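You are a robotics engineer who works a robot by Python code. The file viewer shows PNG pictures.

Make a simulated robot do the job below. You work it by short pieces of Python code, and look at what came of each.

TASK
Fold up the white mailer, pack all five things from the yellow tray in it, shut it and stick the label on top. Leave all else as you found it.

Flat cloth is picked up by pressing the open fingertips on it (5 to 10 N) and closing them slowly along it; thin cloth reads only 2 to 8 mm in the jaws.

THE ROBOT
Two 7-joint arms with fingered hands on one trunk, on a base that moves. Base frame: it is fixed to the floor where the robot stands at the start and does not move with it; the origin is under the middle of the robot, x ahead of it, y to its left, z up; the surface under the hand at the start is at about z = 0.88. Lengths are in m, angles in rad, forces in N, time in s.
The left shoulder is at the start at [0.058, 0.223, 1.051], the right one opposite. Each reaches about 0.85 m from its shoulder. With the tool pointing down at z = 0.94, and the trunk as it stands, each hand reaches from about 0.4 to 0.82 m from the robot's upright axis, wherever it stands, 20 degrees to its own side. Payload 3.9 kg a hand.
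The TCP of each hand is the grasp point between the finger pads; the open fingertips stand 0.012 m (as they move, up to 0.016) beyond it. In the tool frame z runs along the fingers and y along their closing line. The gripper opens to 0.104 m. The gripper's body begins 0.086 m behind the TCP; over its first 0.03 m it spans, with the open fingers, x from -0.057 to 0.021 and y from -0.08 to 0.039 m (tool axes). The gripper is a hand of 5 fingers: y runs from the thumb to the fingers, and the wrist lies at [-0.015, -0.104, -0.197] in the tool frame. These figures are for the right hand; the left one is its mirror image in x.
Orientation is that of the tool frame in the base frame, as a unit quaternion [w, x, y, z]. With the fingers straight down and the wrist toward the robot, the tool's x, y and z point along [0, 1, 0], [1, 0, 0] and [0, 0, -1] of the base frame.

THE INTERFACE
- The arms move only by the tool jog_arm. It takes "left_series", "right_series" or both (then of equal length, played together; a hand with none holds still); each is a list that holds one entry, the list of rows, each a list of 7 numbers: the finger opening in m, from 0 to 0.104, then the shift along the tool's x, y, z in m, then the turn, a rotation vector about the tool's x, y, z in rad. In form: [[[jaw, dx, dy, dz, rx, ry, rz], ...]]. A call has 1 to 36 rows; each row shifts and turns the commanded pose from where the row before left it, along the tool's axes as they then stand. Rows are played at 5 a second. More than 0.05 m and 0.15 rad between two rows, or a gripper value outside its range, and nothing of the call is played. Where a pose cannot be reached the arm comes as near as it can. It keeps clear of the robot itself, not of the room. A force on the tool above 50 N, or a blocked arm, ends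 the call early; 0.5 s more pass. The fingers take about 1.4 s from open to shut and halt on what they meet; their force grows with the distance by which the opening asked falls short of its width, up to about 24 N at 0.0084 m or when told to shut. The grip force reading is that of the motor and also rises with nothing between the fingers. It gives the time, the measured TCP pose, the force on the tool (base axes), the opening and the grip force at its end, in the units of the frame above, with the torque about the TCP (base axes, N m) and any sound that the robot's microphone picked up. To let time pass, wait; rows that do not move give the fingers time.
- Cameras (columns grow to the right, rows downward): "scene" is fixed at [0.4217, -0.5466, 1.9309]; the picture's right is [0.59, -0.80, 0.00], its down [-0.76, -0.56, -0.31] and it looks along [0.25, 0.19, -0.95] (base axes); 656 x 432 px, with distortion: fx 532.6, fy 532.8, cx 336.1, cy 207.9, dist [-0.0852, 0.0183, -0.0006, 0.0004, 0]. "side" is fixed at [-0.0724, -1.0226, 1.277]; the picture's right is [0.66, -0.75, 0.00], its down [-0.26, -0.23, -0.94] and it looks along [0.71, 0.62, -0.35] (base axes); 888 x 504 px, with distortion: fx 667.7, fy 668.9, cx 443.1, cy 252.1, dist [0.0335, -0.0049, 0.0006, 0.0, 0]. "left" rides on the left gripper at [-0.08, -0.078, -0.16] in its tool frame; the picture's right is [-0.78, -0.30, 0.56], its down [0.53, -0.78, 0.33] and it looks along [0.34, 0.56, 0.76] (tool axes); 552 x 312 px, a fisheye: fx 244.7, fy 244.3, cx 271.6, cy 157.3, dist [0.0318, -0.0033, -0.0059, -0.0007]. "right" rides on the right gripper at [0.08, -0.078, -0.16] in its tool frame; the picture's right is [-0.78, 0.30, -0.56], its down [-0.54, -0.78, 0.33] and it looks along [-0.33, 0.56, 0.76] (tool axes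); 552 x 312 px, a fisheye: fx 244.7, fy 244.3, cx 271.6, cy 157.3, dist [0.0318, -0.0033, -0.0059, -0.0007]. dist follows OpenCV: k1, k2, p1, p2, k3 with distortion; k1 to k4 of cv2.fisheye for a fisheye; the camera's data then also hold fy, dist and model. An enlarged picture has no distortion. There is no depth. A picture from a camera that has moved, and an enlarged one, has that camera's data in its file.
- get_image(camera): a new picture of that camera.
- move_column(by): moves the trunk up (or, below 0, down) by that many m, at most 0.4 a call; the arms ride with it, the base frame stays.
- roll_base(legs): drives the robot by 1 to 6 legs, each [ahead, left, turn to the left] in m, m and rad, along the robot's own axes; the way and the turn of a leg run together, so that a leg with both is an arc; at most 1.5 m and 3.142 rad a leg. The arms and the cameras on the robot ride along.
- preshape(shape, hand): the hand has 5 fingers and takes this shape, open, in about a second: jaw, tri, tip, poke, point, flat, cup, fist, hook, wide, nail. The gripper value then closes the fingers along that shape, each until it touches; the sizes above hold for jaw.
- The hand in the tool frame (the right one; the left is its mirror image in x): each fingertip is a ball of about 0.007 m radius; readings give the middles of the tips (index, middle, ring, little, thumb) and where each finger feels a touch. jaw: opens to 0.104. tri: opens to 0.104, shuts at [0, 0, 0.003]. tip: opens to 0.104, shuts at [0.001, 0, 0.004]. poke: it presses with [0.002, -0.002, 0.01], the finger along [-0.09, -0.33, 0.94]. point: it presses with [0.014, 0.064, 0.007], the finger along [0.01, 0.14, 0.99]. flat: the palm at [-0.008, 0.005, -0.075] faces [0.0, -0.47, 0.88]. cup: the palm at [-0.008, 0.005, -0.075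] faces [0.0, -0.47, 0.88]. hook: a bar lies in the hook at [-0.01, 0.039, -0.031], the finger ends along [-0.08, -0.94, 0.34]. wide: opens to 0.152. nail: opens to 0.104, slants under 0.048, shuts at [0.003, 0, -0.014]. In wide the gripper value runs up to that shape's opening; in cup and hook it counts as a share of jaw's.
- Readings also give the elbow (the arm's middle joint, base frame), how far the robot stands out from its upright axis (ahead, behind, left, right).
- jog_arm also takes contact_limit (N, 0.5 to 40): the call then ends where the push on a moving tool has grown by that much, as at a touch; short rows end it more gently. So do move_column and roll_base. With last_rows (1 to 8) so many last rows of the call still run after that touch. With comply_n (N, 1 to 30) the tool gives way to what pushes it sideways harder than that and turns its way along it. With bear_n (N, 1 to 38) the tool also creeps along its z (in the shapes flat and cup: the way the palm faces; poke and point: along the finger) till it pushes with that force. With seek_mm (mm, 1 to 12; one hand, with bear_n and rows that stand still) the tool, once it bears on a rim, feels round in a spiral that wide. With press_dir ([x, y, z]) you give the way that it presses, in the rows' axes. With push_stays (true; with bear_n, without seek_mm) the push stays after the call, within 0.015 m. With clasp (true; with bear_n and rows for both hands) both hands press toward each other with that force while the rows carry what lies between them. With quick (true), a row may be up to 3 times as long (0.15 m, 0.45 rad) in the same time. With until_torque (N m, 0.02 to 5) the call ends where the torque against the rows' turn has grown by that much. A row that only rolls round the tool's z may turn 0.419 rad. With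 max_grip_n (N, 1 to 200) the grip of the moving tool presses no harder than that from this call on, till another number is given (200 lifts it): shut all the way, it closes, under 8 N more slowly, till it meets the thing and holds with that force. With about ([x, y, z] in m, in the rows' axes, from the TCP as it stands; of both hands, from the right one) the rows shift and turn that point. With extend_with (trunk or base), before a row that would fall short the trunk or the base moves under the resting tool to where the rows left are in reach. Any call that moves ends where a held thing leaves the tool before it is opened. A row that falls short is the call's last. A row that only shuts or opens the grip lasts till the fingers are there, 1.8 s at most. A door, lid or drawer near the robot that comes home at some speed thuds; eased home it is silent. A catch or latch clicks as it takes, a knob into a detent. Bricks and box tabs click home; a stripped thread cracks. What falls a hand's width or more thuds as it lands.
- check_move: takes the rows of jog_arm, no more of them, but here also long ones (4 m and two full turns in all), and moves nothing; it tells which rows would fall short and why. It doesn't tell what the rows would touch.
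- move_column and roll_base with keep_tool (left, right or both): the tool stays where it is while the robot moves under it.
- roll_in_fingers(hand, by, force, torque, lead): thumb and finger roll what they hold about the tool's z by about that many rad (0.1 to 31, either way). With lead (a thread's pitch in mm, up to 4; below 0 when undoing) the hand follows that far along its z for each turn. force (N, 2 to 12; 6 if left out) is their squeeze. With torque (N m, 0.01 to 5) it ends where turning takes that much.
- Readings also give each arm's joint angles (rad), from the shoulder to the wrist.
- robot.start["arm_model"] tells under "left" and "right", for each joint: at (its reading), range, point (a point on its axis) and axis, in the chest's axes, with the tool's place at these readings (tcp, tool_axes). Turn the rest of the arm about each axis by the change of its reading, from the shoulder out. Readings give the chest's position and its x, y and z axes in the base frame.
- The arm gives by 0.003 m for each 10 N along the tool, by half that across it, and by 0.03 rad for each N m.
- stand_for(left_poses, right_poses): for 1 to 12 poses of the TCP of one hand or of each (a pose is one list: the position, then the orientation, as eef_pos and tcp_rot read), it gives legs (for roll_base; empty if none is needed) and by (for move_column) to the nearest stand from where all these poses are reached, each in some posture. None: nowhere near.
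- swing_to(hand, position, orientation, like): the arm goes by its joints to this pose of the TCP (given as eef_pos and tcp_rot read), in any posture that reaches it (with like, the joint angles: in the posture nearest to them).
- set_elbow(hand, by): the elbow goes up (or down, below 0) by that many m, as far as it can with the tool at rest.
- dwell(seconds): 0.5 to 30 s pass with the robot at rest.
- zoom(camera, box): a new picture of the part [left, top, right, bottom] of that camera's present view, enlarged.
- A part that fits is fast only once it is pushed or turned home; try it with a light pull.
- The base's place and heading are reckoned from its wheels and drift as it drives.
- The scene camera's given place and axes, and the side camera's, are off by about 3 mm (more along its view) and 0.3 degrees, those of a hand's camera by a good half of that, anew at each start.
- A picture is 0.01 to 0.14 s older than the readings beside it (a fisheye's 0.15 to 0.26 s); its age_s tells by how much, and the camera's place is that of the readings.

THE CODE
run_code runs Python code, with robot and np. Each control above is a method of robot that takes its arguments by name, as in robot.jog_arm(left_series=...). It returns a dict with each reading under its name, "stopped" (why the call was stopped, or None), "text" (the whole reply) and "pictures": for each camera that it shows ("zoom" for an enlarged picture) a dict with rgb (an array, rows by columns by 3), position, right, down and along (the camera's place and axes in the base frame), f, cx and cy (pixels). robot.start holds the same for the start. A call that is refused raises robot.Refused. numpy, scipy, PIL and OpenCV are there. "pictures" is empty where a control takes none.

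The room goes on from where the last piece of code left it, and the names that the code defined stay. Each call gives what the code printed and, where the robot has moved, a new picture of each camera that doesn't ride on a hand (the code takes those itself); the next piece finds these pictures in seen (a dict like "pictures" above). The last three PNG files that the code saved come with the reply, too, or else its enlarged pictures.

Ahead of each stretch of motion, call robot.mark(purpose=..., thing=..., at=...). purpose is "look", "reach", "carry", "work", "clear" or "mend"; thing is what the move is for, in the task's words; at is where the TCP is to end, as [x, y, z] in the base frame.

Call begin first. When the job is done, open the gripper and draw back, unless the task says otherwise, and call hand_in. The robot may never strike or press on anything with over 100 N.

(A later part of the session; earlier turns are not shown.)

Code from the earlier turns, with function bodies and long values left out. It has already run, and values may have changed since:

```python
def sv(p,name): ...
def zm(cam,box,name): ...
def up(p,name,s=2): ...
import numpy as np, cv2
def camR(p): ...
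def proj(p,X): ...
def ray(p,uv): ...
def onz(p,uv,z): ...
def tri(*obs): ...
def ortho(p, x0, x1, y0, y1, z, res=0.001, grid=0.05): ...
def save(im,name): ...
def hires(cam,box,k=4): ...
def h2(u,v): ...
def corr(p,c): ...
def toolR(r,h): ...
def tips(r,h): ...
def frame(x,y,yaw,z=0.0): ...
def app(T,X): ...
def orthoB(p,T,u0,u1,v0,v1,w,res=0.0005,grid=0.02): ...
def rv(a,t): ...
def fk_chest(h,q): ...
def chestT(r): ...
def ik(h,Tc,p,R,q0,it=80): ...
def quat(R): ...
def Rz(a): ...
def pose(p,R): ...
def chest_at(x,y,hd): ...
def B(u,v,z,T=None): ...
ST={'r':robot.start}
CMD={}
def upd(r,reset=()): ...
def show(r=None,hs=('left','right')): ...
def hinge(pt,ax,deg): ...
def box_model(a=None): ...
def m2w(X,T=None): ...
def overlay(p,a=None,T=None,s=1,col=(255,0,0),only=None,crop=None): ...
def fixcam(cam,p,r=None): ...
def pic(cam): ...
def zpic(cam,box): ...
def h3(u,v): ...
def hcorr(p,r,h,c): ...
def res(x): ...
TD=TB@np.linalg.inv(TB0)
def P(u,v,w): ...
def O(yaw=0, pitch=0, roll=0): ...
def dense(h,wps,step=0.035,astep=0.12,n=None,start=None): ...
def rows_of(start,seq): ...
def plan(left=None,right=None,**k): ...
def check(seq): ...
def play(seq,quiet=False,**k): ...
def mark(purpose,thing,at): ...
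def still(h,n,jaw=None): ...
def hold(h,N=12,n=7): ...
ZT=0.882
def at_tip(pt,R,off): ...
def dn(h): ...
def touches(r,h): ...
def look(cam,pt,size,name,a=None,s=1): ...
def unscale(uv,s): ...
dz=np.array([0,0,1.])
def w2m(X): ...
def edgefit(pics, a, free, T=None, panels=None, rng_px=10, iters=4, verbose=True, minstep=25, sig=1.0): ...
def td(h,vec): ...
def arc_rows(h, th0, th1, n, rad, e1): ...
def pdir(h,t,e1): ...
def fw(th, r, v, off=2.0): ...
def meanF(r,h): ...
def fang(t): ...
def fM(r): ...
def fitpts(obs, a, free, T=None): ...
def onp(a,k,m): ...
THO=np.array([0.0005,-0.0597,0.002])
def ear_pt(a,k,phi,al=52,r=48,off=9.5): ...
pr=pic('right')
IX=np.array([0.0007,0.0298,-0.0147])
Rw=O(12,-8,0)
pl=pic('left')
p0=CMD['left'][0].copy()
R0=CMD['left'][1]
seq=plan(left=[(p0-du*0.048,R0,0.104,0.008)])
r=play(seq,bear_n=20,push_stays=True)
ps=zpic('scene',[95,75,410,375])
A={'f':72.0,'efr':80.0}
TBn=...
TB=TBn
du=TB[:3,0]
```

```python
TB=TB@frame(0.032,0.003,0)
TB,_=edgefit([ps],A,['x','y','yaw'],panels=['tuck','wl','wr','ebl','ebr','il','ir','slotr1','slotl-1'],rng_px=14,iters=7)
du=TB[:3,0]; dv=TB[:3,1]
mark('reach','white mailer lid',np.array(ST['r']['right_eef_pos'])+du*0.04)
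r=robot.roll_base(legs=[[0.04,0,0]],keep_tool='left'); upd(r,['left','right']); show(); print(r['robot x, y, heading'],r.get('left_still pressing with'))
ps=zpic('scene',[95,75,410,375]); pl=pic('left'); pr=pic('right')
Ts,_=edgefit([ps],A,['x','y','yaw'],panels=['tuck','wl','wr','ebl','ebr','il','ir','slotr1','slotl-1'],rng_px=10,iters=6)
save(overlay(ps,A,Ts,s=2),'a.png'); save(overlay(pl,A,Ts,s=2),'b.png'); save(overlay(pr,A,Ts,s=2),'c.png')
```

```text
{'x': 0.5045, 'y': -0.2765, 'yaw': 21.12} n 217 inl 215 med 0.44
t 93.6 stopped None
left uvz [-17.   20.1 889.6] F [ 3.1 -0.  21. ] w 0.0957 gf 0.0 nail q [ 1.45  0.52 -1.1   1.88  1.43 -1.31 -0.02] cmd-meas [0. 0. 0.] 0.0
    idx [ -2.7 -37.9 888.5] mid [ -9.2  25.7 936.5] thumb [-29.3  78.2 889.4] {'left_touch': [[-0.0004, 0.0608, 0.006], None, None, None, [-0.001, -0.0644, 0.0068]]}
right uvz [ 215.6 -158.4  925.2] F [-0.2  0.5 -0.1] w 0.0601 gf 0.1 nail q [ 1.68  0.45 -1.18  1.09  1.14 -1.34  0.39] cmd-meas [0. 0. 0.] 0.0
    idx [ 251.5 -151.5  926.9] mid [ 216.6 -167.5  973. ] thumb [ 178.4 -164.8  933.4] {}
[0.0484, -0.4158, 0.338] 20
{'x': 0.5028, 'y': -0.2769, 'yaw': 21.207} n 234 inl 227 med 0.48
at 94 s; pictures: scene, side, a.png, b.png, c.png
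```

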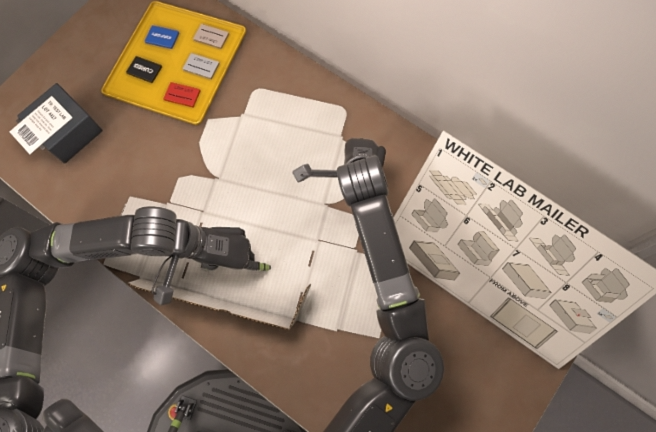

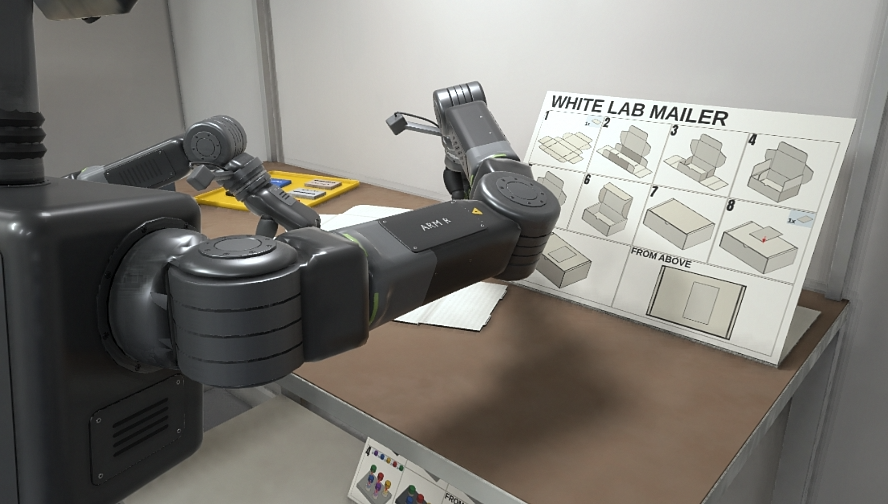

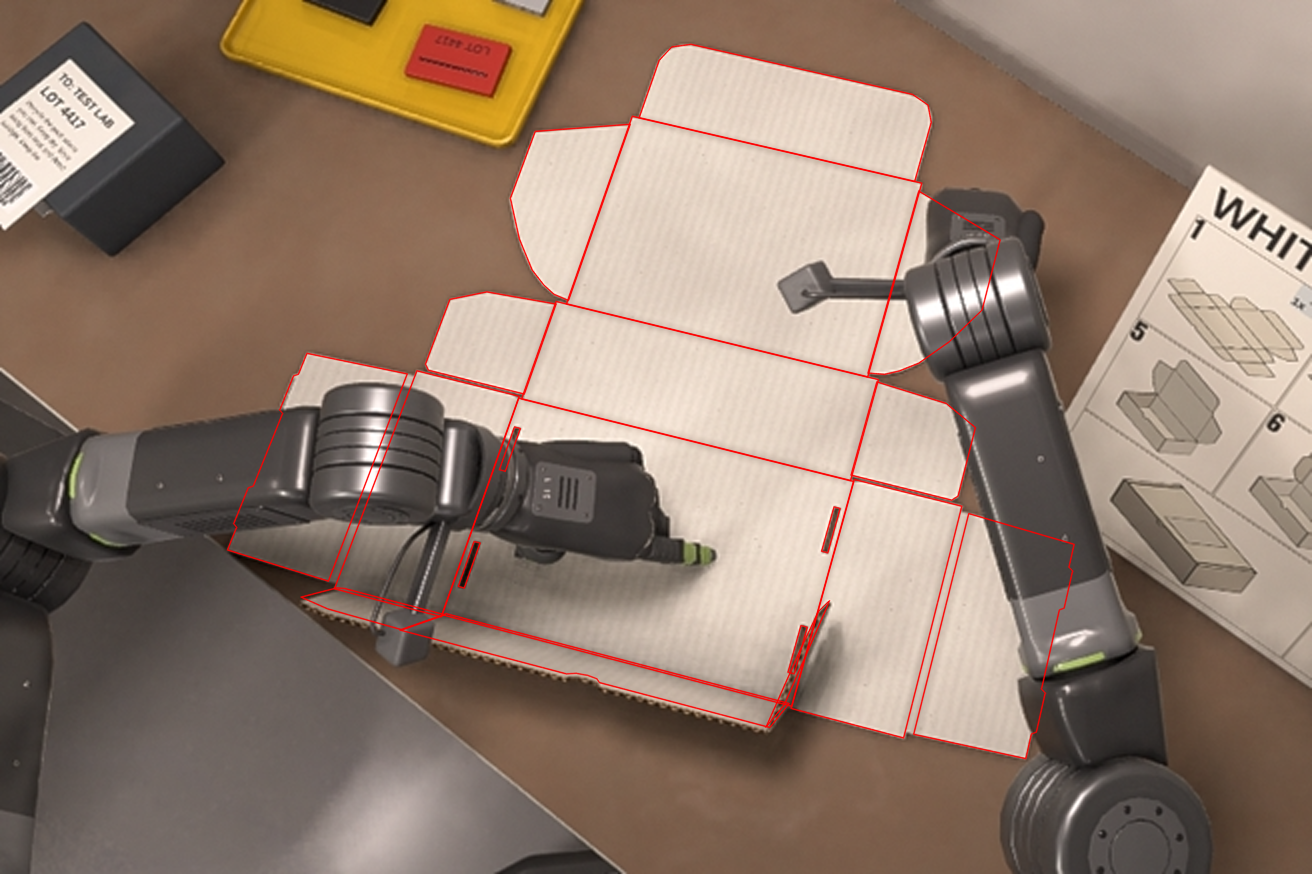

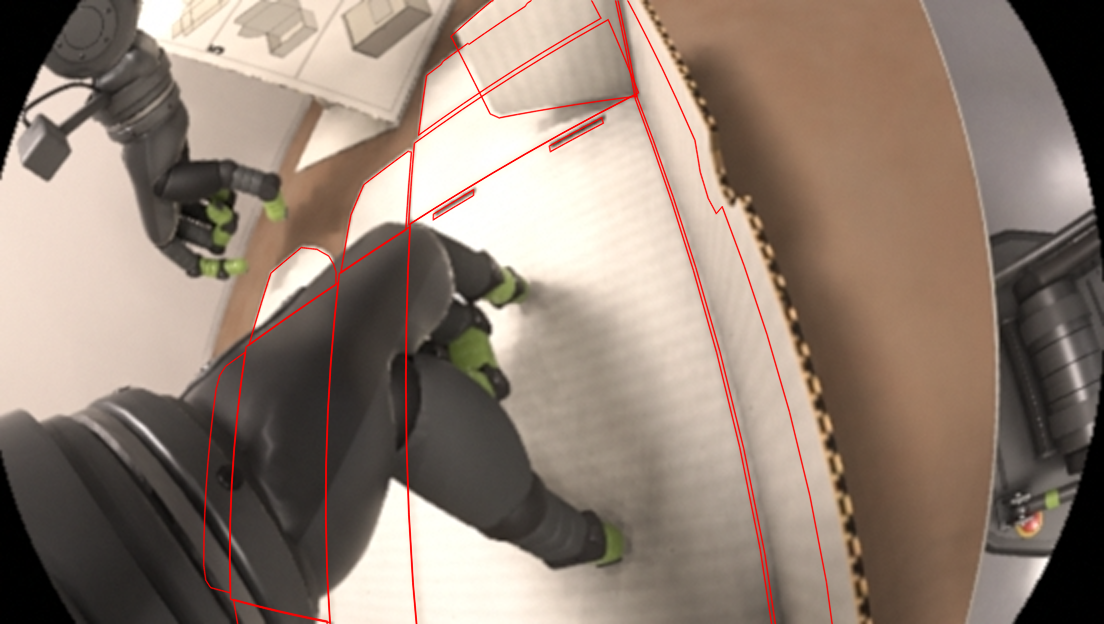

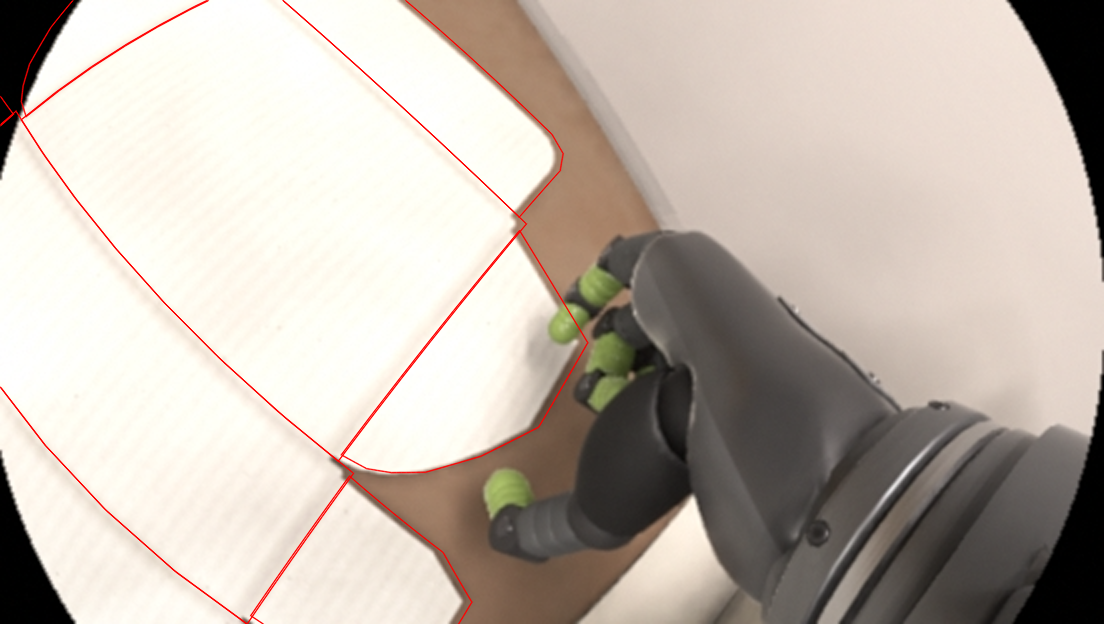

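```python
Th,_=edgefit([pl,pr],A,['x','y','yaw'],T=Ts,panels=['tuck','wr','ebr','slotr1','slotr-1'],rng_px=7,iters=5,sig=0.7)
TD=Th@np.linalg.inv(Ts)@TD; TB=Th; du=TB[:3,0]; dv=TB[:3,1]
_,A=fitpts([(pl,'f',(-160,11),h2(748,197))],A,['f'])
pz=zpic('right',[220,80,320,220]); save(overlay(pz,A,s=1.5),'a.png')
print([np.round(w2m(onz(pz,uv,ZT)),1) for uv in [proj(pz,P(314,-115,0)),proj(pz,P(290,-184.2,0))]])
CMD['right'][2]=0.06
Rw=O(11,-8,0)
tg=P(318.5,-141,11)
seq=plan(right=[(at_tip(P(308,-142,28),Rw,IX),Rw,0.046,0.02),(at_tip(tg,Rw,IX),Rw,0.046,0.007)]); check(seq)
mark('reach','white mailer lid',at_tip(P(318.5,-141,6),Rw,IX))
r=play(seq)
r=play(still('right',5),bear_n=2,press_dir=dn('right')); print(touches(r,'right'),r.get('right_touch'),r['right_fingertips'][0])
look('right',P(310,-140,3),45,'b.png',a=A,s=1.5); look('left',P(310,-140,3),20,'c.png',s=1.5)
```

```text
{'x': 0.4985, 'y': -0.2794, 'yaw': 22.1599} n 164 inl 140 med 0.95
{'f': 70.3949} res mm [2.4]
[array([ 314., -115.,    0.]), array([ 290. , -184.2,    0. ])]
7 rows; right hand would fall short: row 5, 6 (row 5: the arm is stretched; short by 0.007 m and 0.0 rad; the last pose is in reach with the trunk moved by -0.05 m; with extend_with the robot looks for a place from which the rows are in reach)
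right fingertips at the last pose, as now bent (base frame): [[0.852, -0.287, 0.882], [0.828, -0.314, 0.93], [0.835, -0.328, 0.938], [0.841, -0.337, 0.944], [0.79, -0.328, 0.894]]
t 98.5 stopped None
  | right hand out of reach, approached as far as the arm can: row 5 (row 5: the arm is stretched; short by 0.008 m and 0.0 rad)
  | right joints allow a turn about the tool's z of: [0.524, 0.0]
right uvz [ 279.5 -148.   897.5] F [0.  0.5 0.4] w 0.0455 gf 0.1 nail q [ 1.79  0.01 -1.12  0.16  1.2  -1.2  -0.12] cmd-meas [  8.2   0.3 -14.9] 0.3
    idx [ 310.  -141.4  907.4] mid [ 284.  -156.4  945.2] thumb [ 252.6 -153.   916.6] {}
t 99.9 stopped None
  | right joints allow a turn about the tool's z of: [0.524, 0.0]
right uvz [ 280.1 -149.9  894. ] F [-0.1  0.   0.2] w 0.0462 gf 0.0 nail q [ 1.78  0.03 -1.13  0.21  1.19 -1.2  -0.09] cmd-meas [0. 0. 0.] 0.0
    idx [ 311.9 -143.1  903.6] mid [ 284.7 -158.2  941.7] thumb [ 252.4 -154.3  913.4] {}
{} None [0.0005, 0.0308, -0.0141]
at 101 s; pictures: scene, side, a.png, b.png, c.png
```

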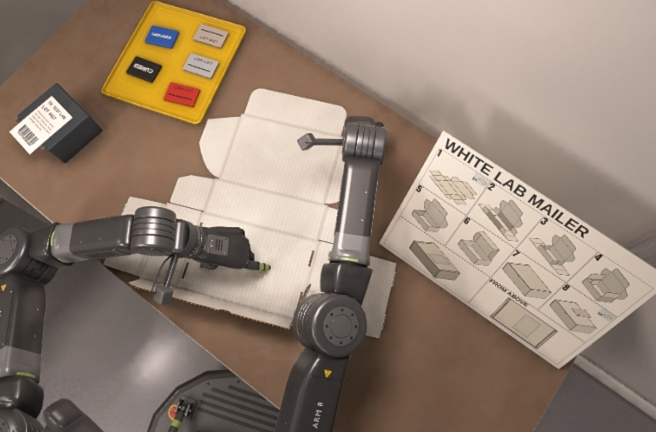

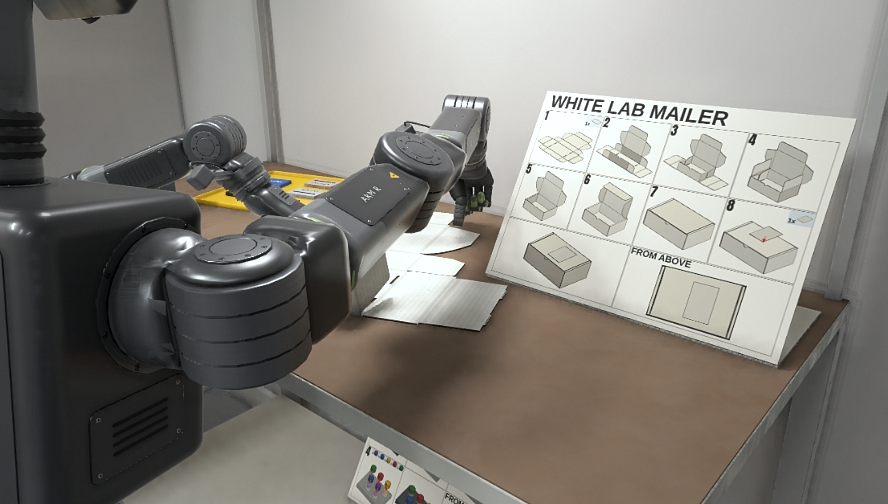

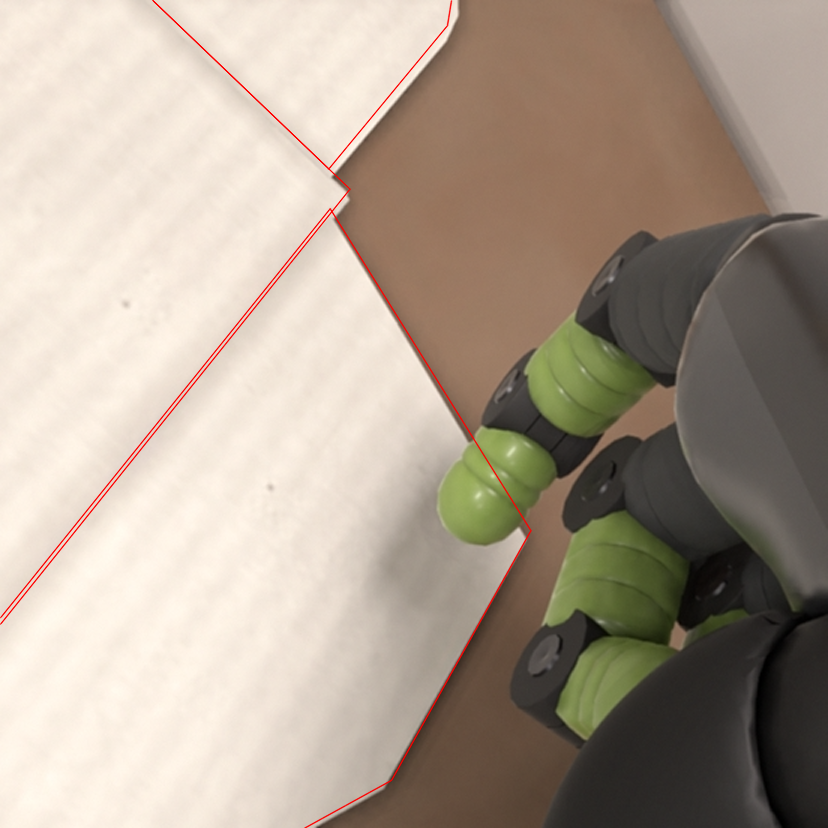

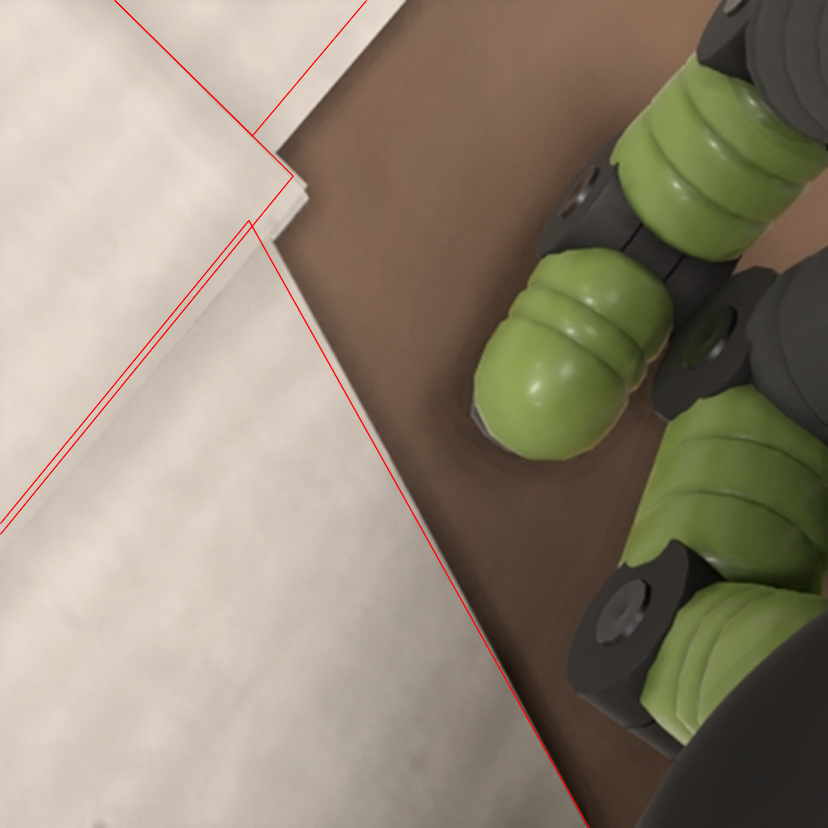

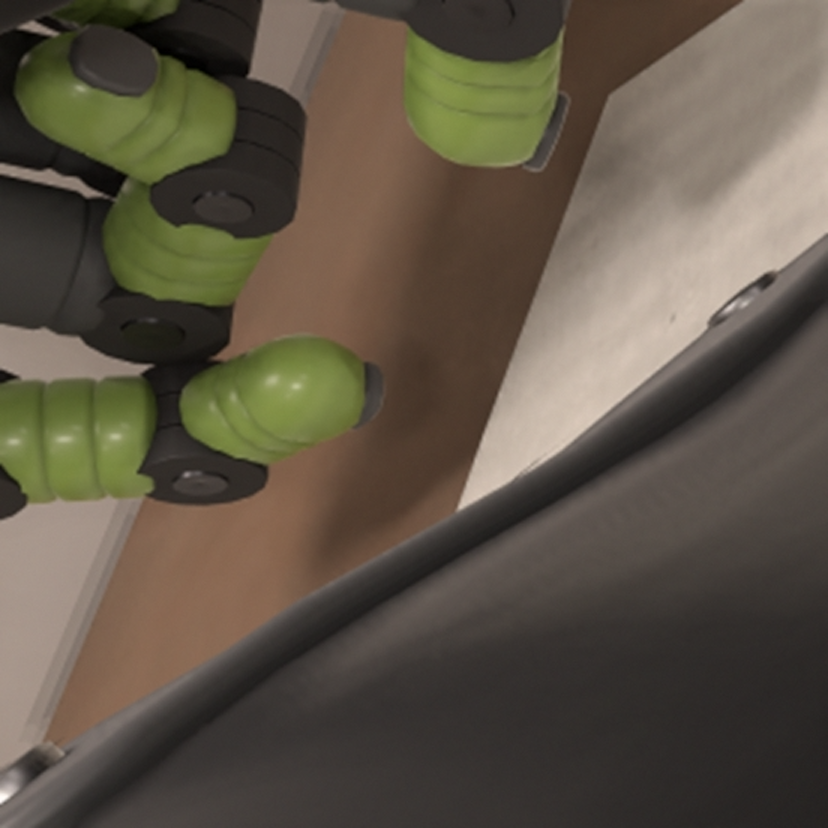

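```python
CMD['right'][2]=0.046
Rw=O(10,-6,0); tg=P(313,-156,11)
seq=plan(right=[(at_tip(tg,Rw,IX),Rw,0.046,0.006)]); c=check(seq)
if 'every row' in c['text']:
    mark('reach','white mailer lid',at_tip(P(313,-156,6),Rw,IX))
    r=play(seq); print(touches(r,'right'))
```

```text
3 rows; every row is in reach
right fingertips at the last pose, as now bent (base frame): [[0.846, -0.304, 0.892], [0.824, -0.329, 0.928], [0.831, -0.344, 0.936], [0.836, -0.354, 0.944], [0.793, -0.337, 0.899]]
t 104.7 stopped None
  | right joints allow a turn about the tool's z of: [0.698, -0.175]
right uvz [ 279.8 -161.2  881.4] F [-0.1  0.6  0.2] w 0.0462 gf 0.0 nail q [ 1.7   0.16 -1.12  0.47  1.13 -1.19  0.04] cmd-meas [ 2.6 -0.9  0.1] 0.3
    idx [ 311.4 -155.3  892.2] mid [ 282.4 -169.8  929.3] thumb [ 251.3 -165.   899.7] {}
{}
at 105 s; pictures: scene, side
```

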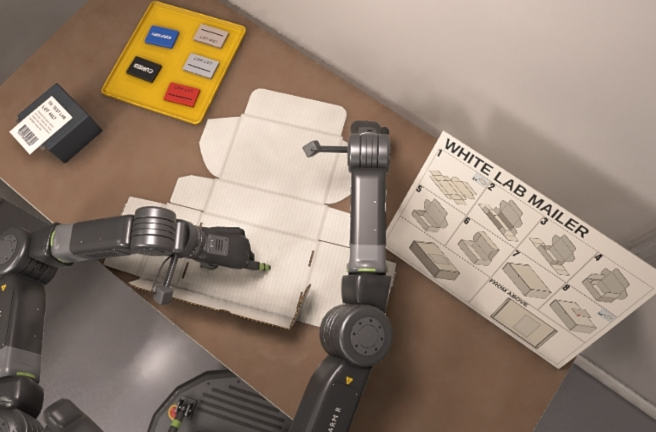

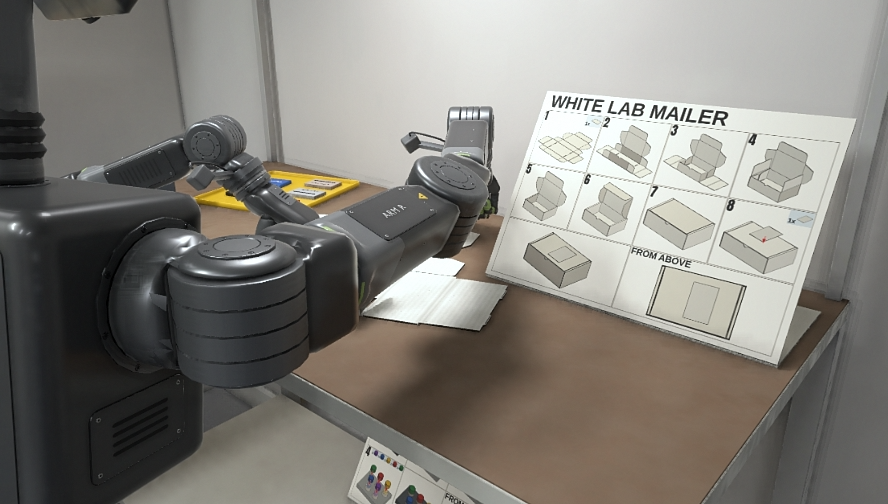

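```python
nin=-0.944*du+0.33*dv
mark('work','white mailer lid',CMD['right'][0]+nin*0.005+dz*0.005)
r=play(still('right',5),bear_n=2.5,press_dir=dn('right')); print(touches(r,'right'),r.get('right_touch'))
p0=CMD['right'][0].copy(); R0=CMD['right'][1]
r=play(plan(right=[(p0+nin*0.0055,R0,0.046,0.0015)]),bear_n=2,press_dir=dn('right')); print(touches(r,'right'),r.get('right_touch'))
p0=CMD['right'][0].copy(); R0=CMD['right'][1]
seq={'right':[[p0,R0,0.046]]*5+[[p0+dz*0.002*i,R0,0.046] for i in range(1,7)]}
r=play(seq,bear_n=7,press_dir=td('right',nin)); print(touches(r,'right'),r.get('right_touch'),r['right_fingertips'][0])
look('right',P(300,-150,3),55,'b.png',a=A,s=1.5); look('left',P(305,-155,8),20,'c.png',s=1.5)
```

```text
t 106.0 stopped None
  | right joints allow a turn about the tool's z of: [0.698, -0.175]
right uvz [ 280.8 -159.5  876.3] F [ 1.2 -0.7  1. ] w 0.0459 gf 0.0 nail q [ 1.69  0.17 -1.12  0.49  1.12 -1.19  0.06] cmd-meas [0. 0. 0.] 0.0
    idx [ 311.9 -153.1  887.5] mid [ 283.2 -168.   924.2] thumb [ 252.2 -163.2  894.5] {'right_touch': [[0.0055, 0.0278, -0.0059], None, None, None, None]}
{'idx': [307.7, -149.3, -2.7]} [[0.0055, 0.0278, -0.0059], None, None, None, None]
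t 107.5 stopped None
  | right joints allow a turn about the tool's z of: [0.698, -0.175]
right uvz [ 275.7 -158.2  876.6] F [1.3 0.  2.3] w 0.0454 gf 0.1 nail q [ 1.67  0.2  -1.12  0.56  1.11 -1.2   0.1 ] cmd-meas [0. 0. 0.] 0.0
    idx [ 306.8 -151.8  887.9] mid [ 278.  -166.7  924.5] thumb [ 247.1 -161.9  894.7] {'right_touch': [[0.005, 0.0271, -0.0062], None, None, None, None]}
{'idx': [302.0, -148.6, -1.9]} [[0.005, 0.0271, -0.0062], None, None, None, None]
t 110.2 stopped None
  | right joints allow a turn about the tool's z of: [0.873, -0.349]
right uvz [ 270.4 -158.8  886.4] F [ 6.3 -2.8 -1.5] w 0.0458 gf 0.0 nail q [ 1.68  0.22 -1.12  0.63  1.1  -1.24  0.14] cmd-meas [0. 0. 0.] 0.0
    idx [ 301.7 -152.6  897.5] mid [ 273.  -167.2  934.3] thumb [ 241.9 -162.3  904.7] {'right_touch': [[0.0044, 0.0277, -0.0072], None, None, None, None]}
{'idx': [297.6, -149.9, 8.6]} [[0.0044, 0.0277, -0.0072], None, None, None, None] [0.001, 0.0305, -0.0144]
at 111 s; pictures: scene, side, b.png, c.png
```

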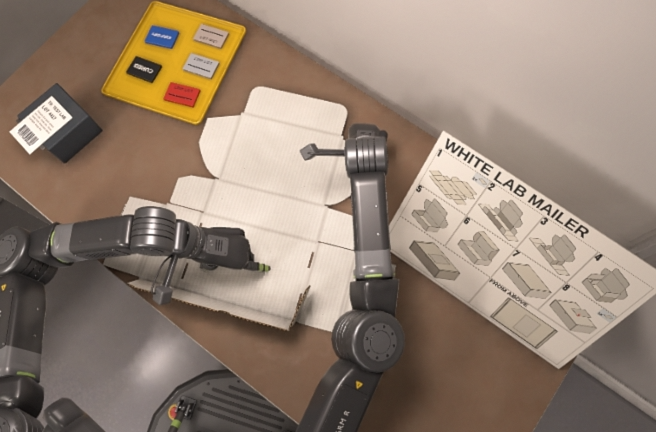

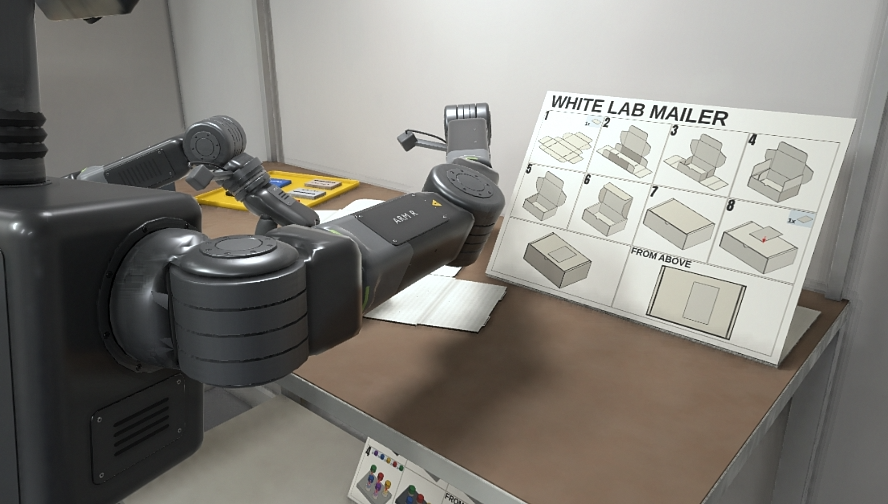

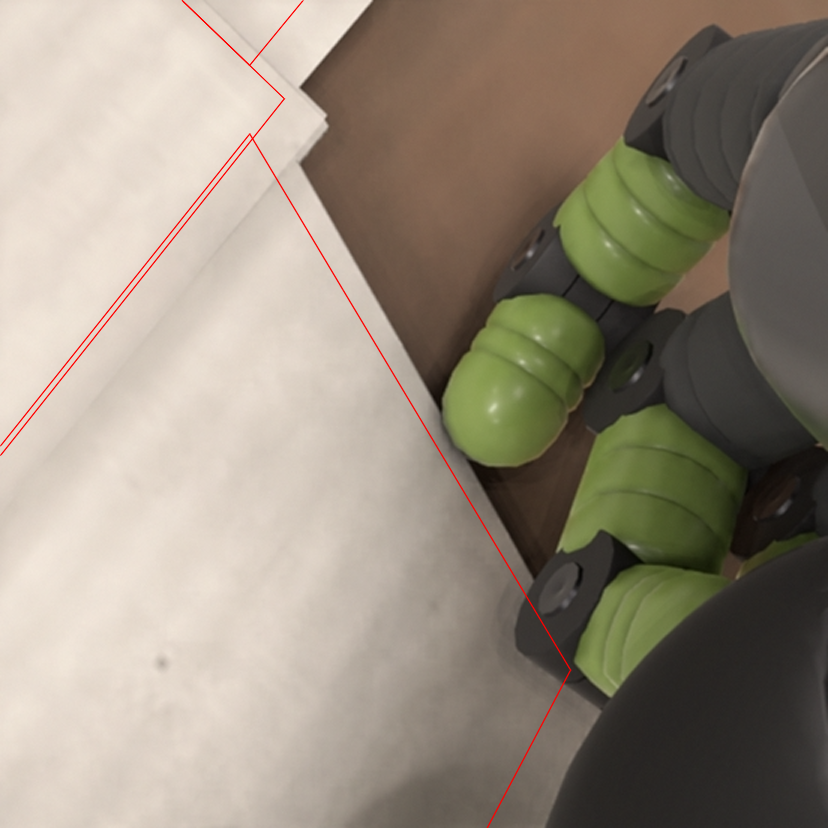

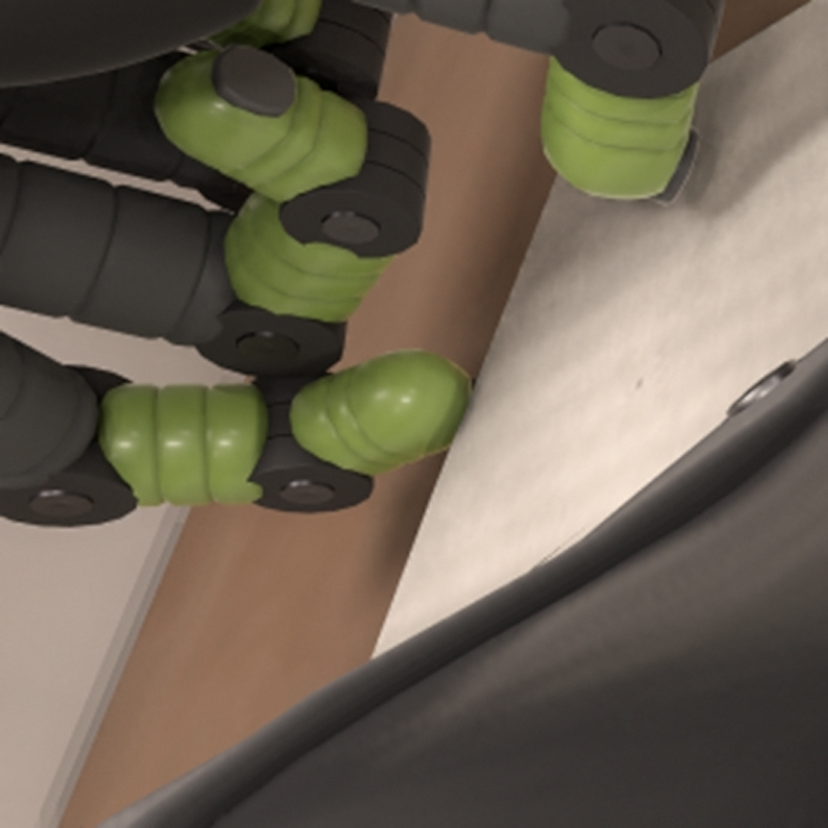

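```python
def er(t): return np.cos(np.radians(t))*du+np.sin(np.radians(t))*dz
def bang(t): return round(float(np.degrees(np.arctan2(t[2]+1.5,(t[0]-81.5)))),1), round(float(np.hypot(t[2]+1.5,t[0]-81.5)),1)
mark('work','white mailer back wall',P(210,-158,150))
r=play(arc_rows('right',2.7,22,10,0.217,du),bear_n=6,press_dir=td('right',-0.944*er(12)+0.33*dv)); t=touches(r,'right'); print(t,r.get('right_touch'))
if 'idx' in t:
    print(bang(t['idx']))
    r=play(arc_rows('right',22,45,9,0.216,du),bear_n=5,press_dir=td('right',-0.944*er(33)+0.33*dv)); t=touches(r,'right'); print(t,r.get('right_touch'))
save(overlay(pic('left'),dict(A,b=45),s=2),'a.png'); save(overlay(pic('right'),dict(A,b=45),s=2),'b.png')
```

```text
t 113.9 stopped None
  | right joints allow a turn about the tool's z of: [0.873, -0.349]
right uvz [ 254.8 -156.8  958.6] F [-0.4  1.   0.8] w 0.0423 gf 0.0 nail q [ 1.77  0.24 -1.08  0.69  1.11 -1.37  0.16] cmd-meas [0. 0. 0.] 0.0
    idx [ 281.5 -149.4  970.7] mid [ 257.4 -165.2 1006.5] thumb [ 226.3 -160.5  976.9] {}
{} None
at 115 s; pictures: scene, side, a.png, b.png
```

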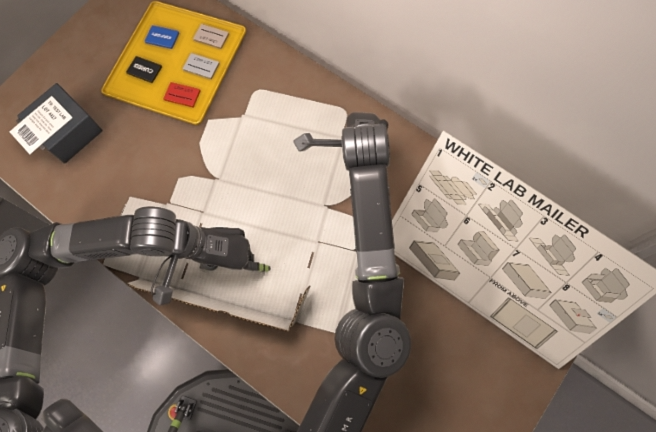

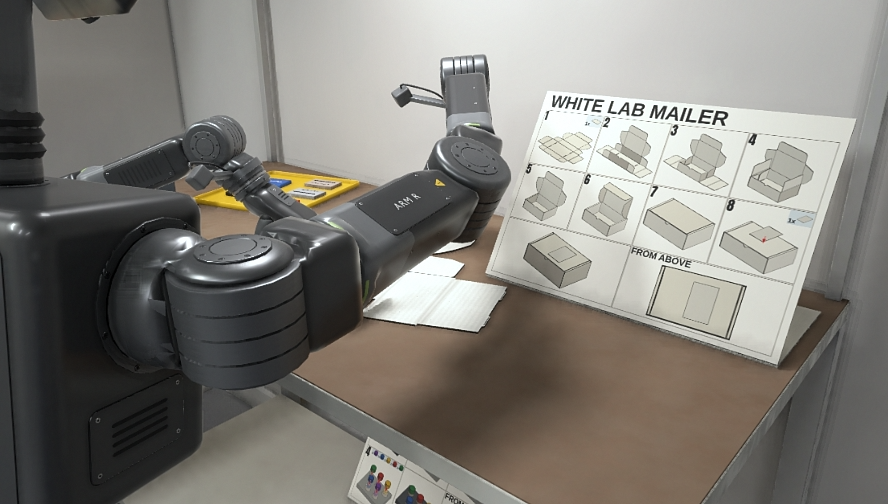

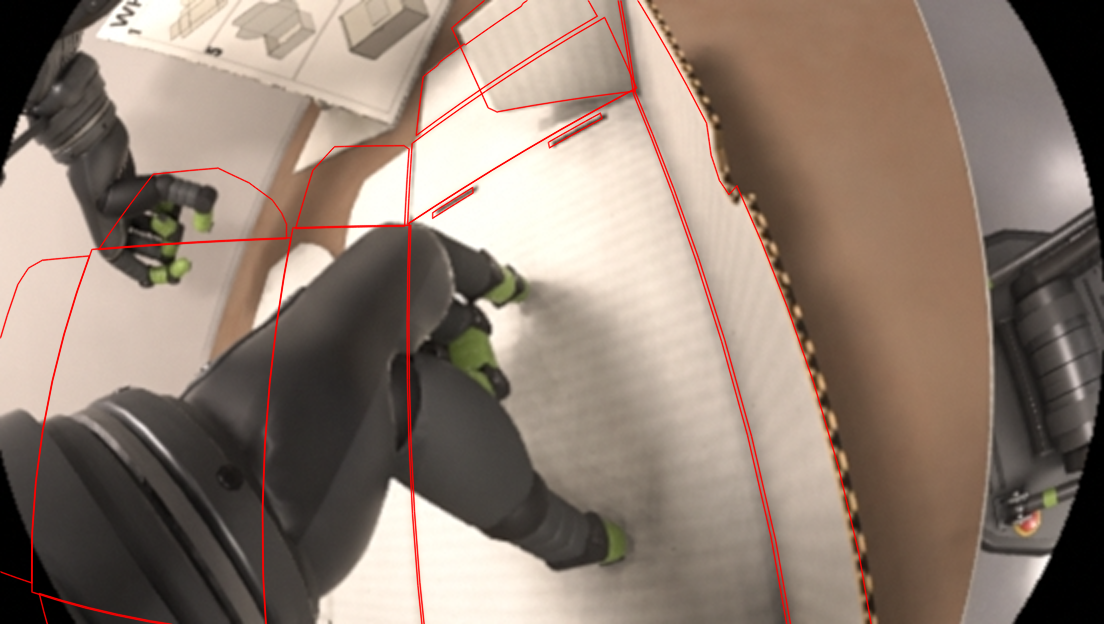

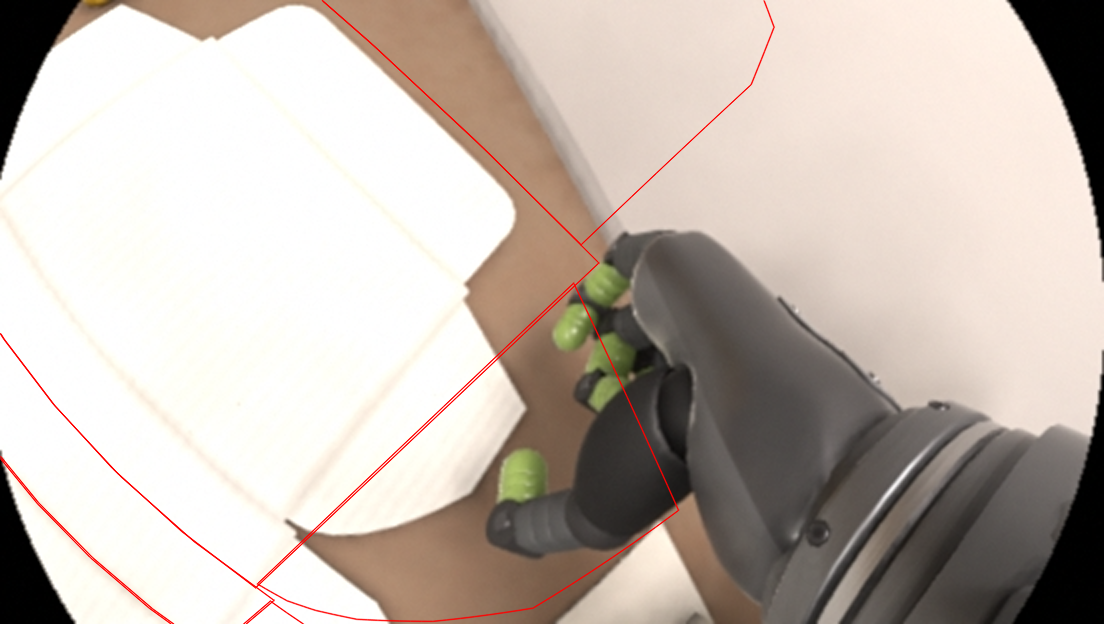

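```python
pr=pic('right'); pl=pic('left')
pz=zpic('right',[120,100,290,290]); save(overlay(pz,A,s=1.5),'a.png')
ps=zpic('scene',[95,75,410,375])
Ts,_=edgefit([ps],A,['x','y','yaw'],panels=['wl','ebl','il','ir','slotr1','slotl-1','tuck'],rng_px=10,iters=6)
save(overlay(ps,A,Ts,s=2),'b.png')
look('left',P(250,-160,8),35,'c.png',a=A,s=1.5)
```

```text
{'x': 0.4961, 'y': -0.2799, 'yaw': 21.7845} n 176 inl 176 med 0.03
at 120 s; pictures: a.png, b.png, c.png
```

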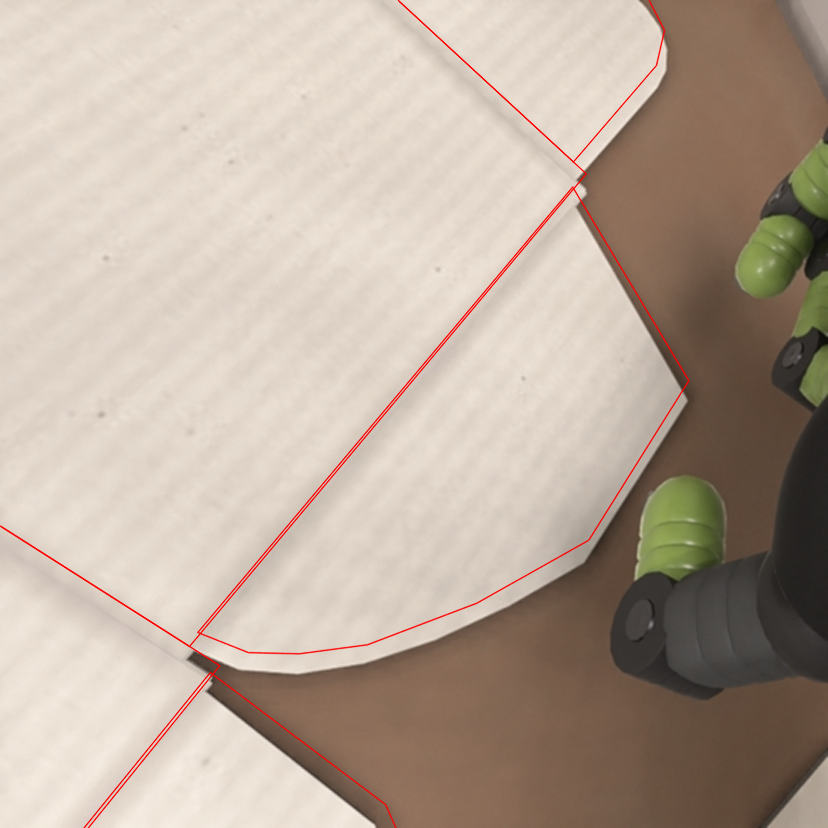

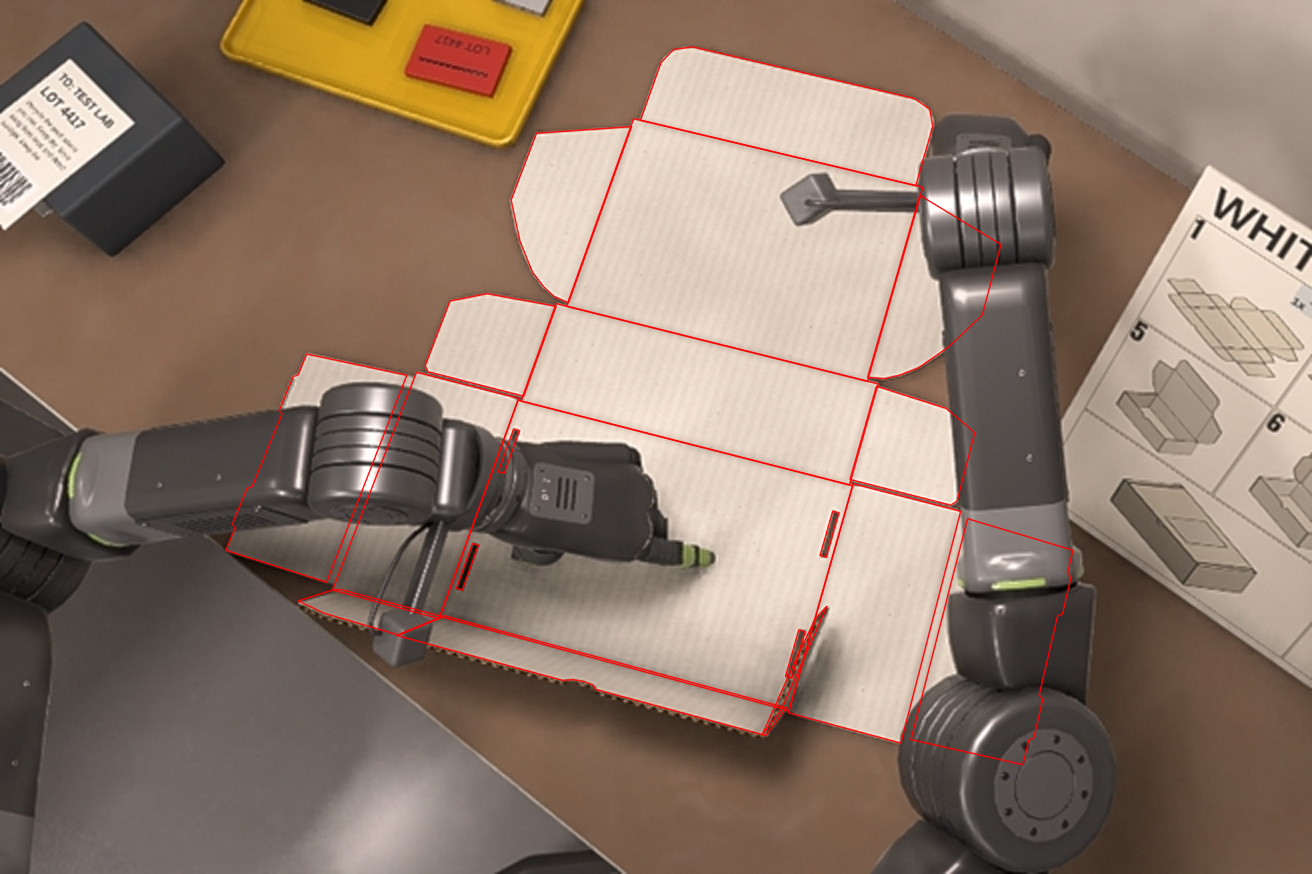

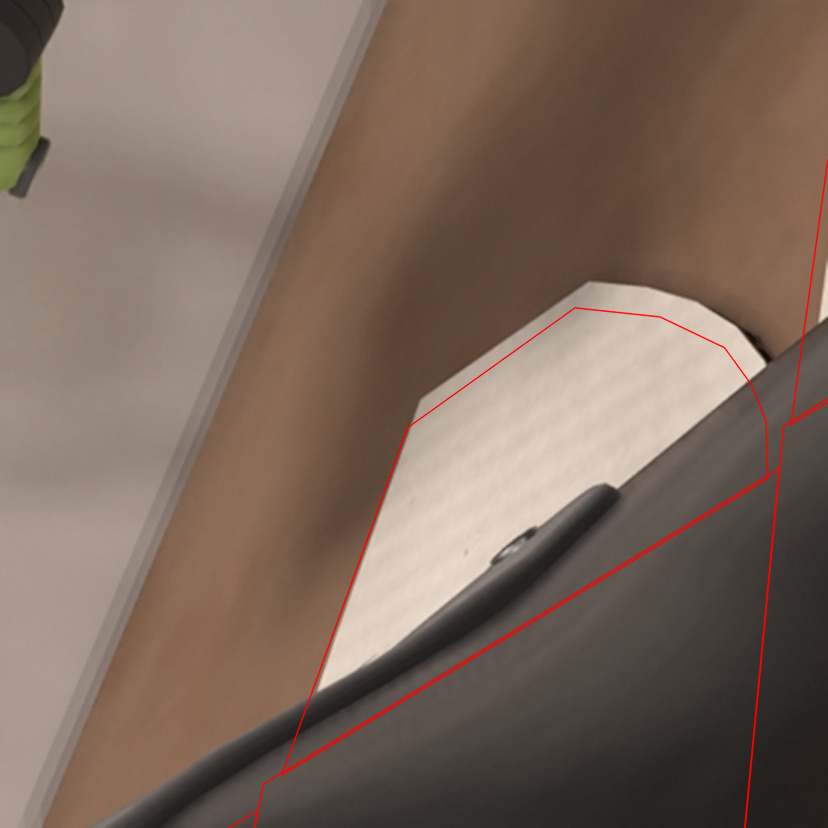

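```python
TB=Ts; du=TB[:3,0]; dv=TB[:3,1]; nin=-0.944*du+0.33*dv
upd(ST['r'],['right','left']); CMD['right'][2]=0.046; CMD['left'][2]=0.104
Rw=O(14,-7,-7)
seq=plan(right=[(at_tip(P(313,-152,30),Rw,IX),Rw,0.046,0.025),(at_tip(P(313.5,-153,10),Rw,IX),Rw,0.046,0.008)]); c=check(seq)
if 'every row' in c['text']:
    mark('mend','white mailer lid',at_tip(P(313.5,-153,6),Rw,IX))
    hold('left',30,3)
    r=play(seq)
    r=play(still('right',5),bear_n=3,press_dir=dn('right')); print(touches(r,'right'),r.get('right_touch'),r['right_fingertips'][0])
    look('left',P(305,-152,5),14,'c.png',s=1.5)
```

```text
6 rows; every row is in reach
right fingertips at the last pose, as now bent (base frame): [[0.845, -0.305, 0.892], [0.824, -0.327, 0.929], [0.831, -0.341, 0.94], [0.837, -0.349, 0.948], [0.796, -0.341, 0.9]]
t 123.0 stopped None
  | left joints allow a turn about the tool's z of: [2.967, -3.316]
left uvz [ -8.5  22.3 890. ] F [-0.3  1.4 30.7] w 0.0949 gf 0.1 nail q [ 1.45  0.52 -1.1   1.88  1.44 -1.32 -0.03] cmd-meas [0. 0. 0.] 0.0
    idx [  5.4 -35.4 887.9] mid [-5.000e-01  2.760e+01  9.369e+02] thumb [-21.6  80.5 889.9] {'left_touch': [[0.0005, 0.0604, 0.0058], None, None, None, [-0.0026, -0.0663, 0.0065]]}
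t 124.6 stopped None
  | right joints allow a turn about the tool's z of: [0.698, -0.175]
right uvz [ 283.7 -162.4  881.8] F [-0.5 -0.4 -0.2] w 0.0456 gf 0.1 nail q [ 1.7   0.13 -1.12  0.45  1.04 -1.21 -0.05] cmd-meas [-0.  -0.6 -0.6] 0.1
    idx [ 313.8 -152.3  891.8] mid [ 286.4 -164.8  930.3] thumb [ 255.4 -166.4  900.3] {}
t 126.1 stopped None
  | right joints allow a turn about the tool's z of: [0.698, -0.175]
right uvz [ 284.3 -162.9  877. ] F [-0.4  0.1  1.8] w 0.0451 gf 0.1 nail q [ 1.7   0.13 -1.11  0.45  1.04 -1.2  -0.04] cmd-meas [0. 0. 0.] 0.0
    idx [ 312.8 -152.9  887. ] mid [ 287.  -165.3  925.5] thumb [ 256.  -167.   895.5] {'right_touch': [[0.0054, 0.026, -0.007], None, None, None, None]}
{'idx': [308.6, -150.4, -1.9]} [[0.0054, 0.026, -0.007], None, None, None, None] [0.0011, 0.0286, -0.0138]
at 126 s; pictures: scene, side, c.png
```

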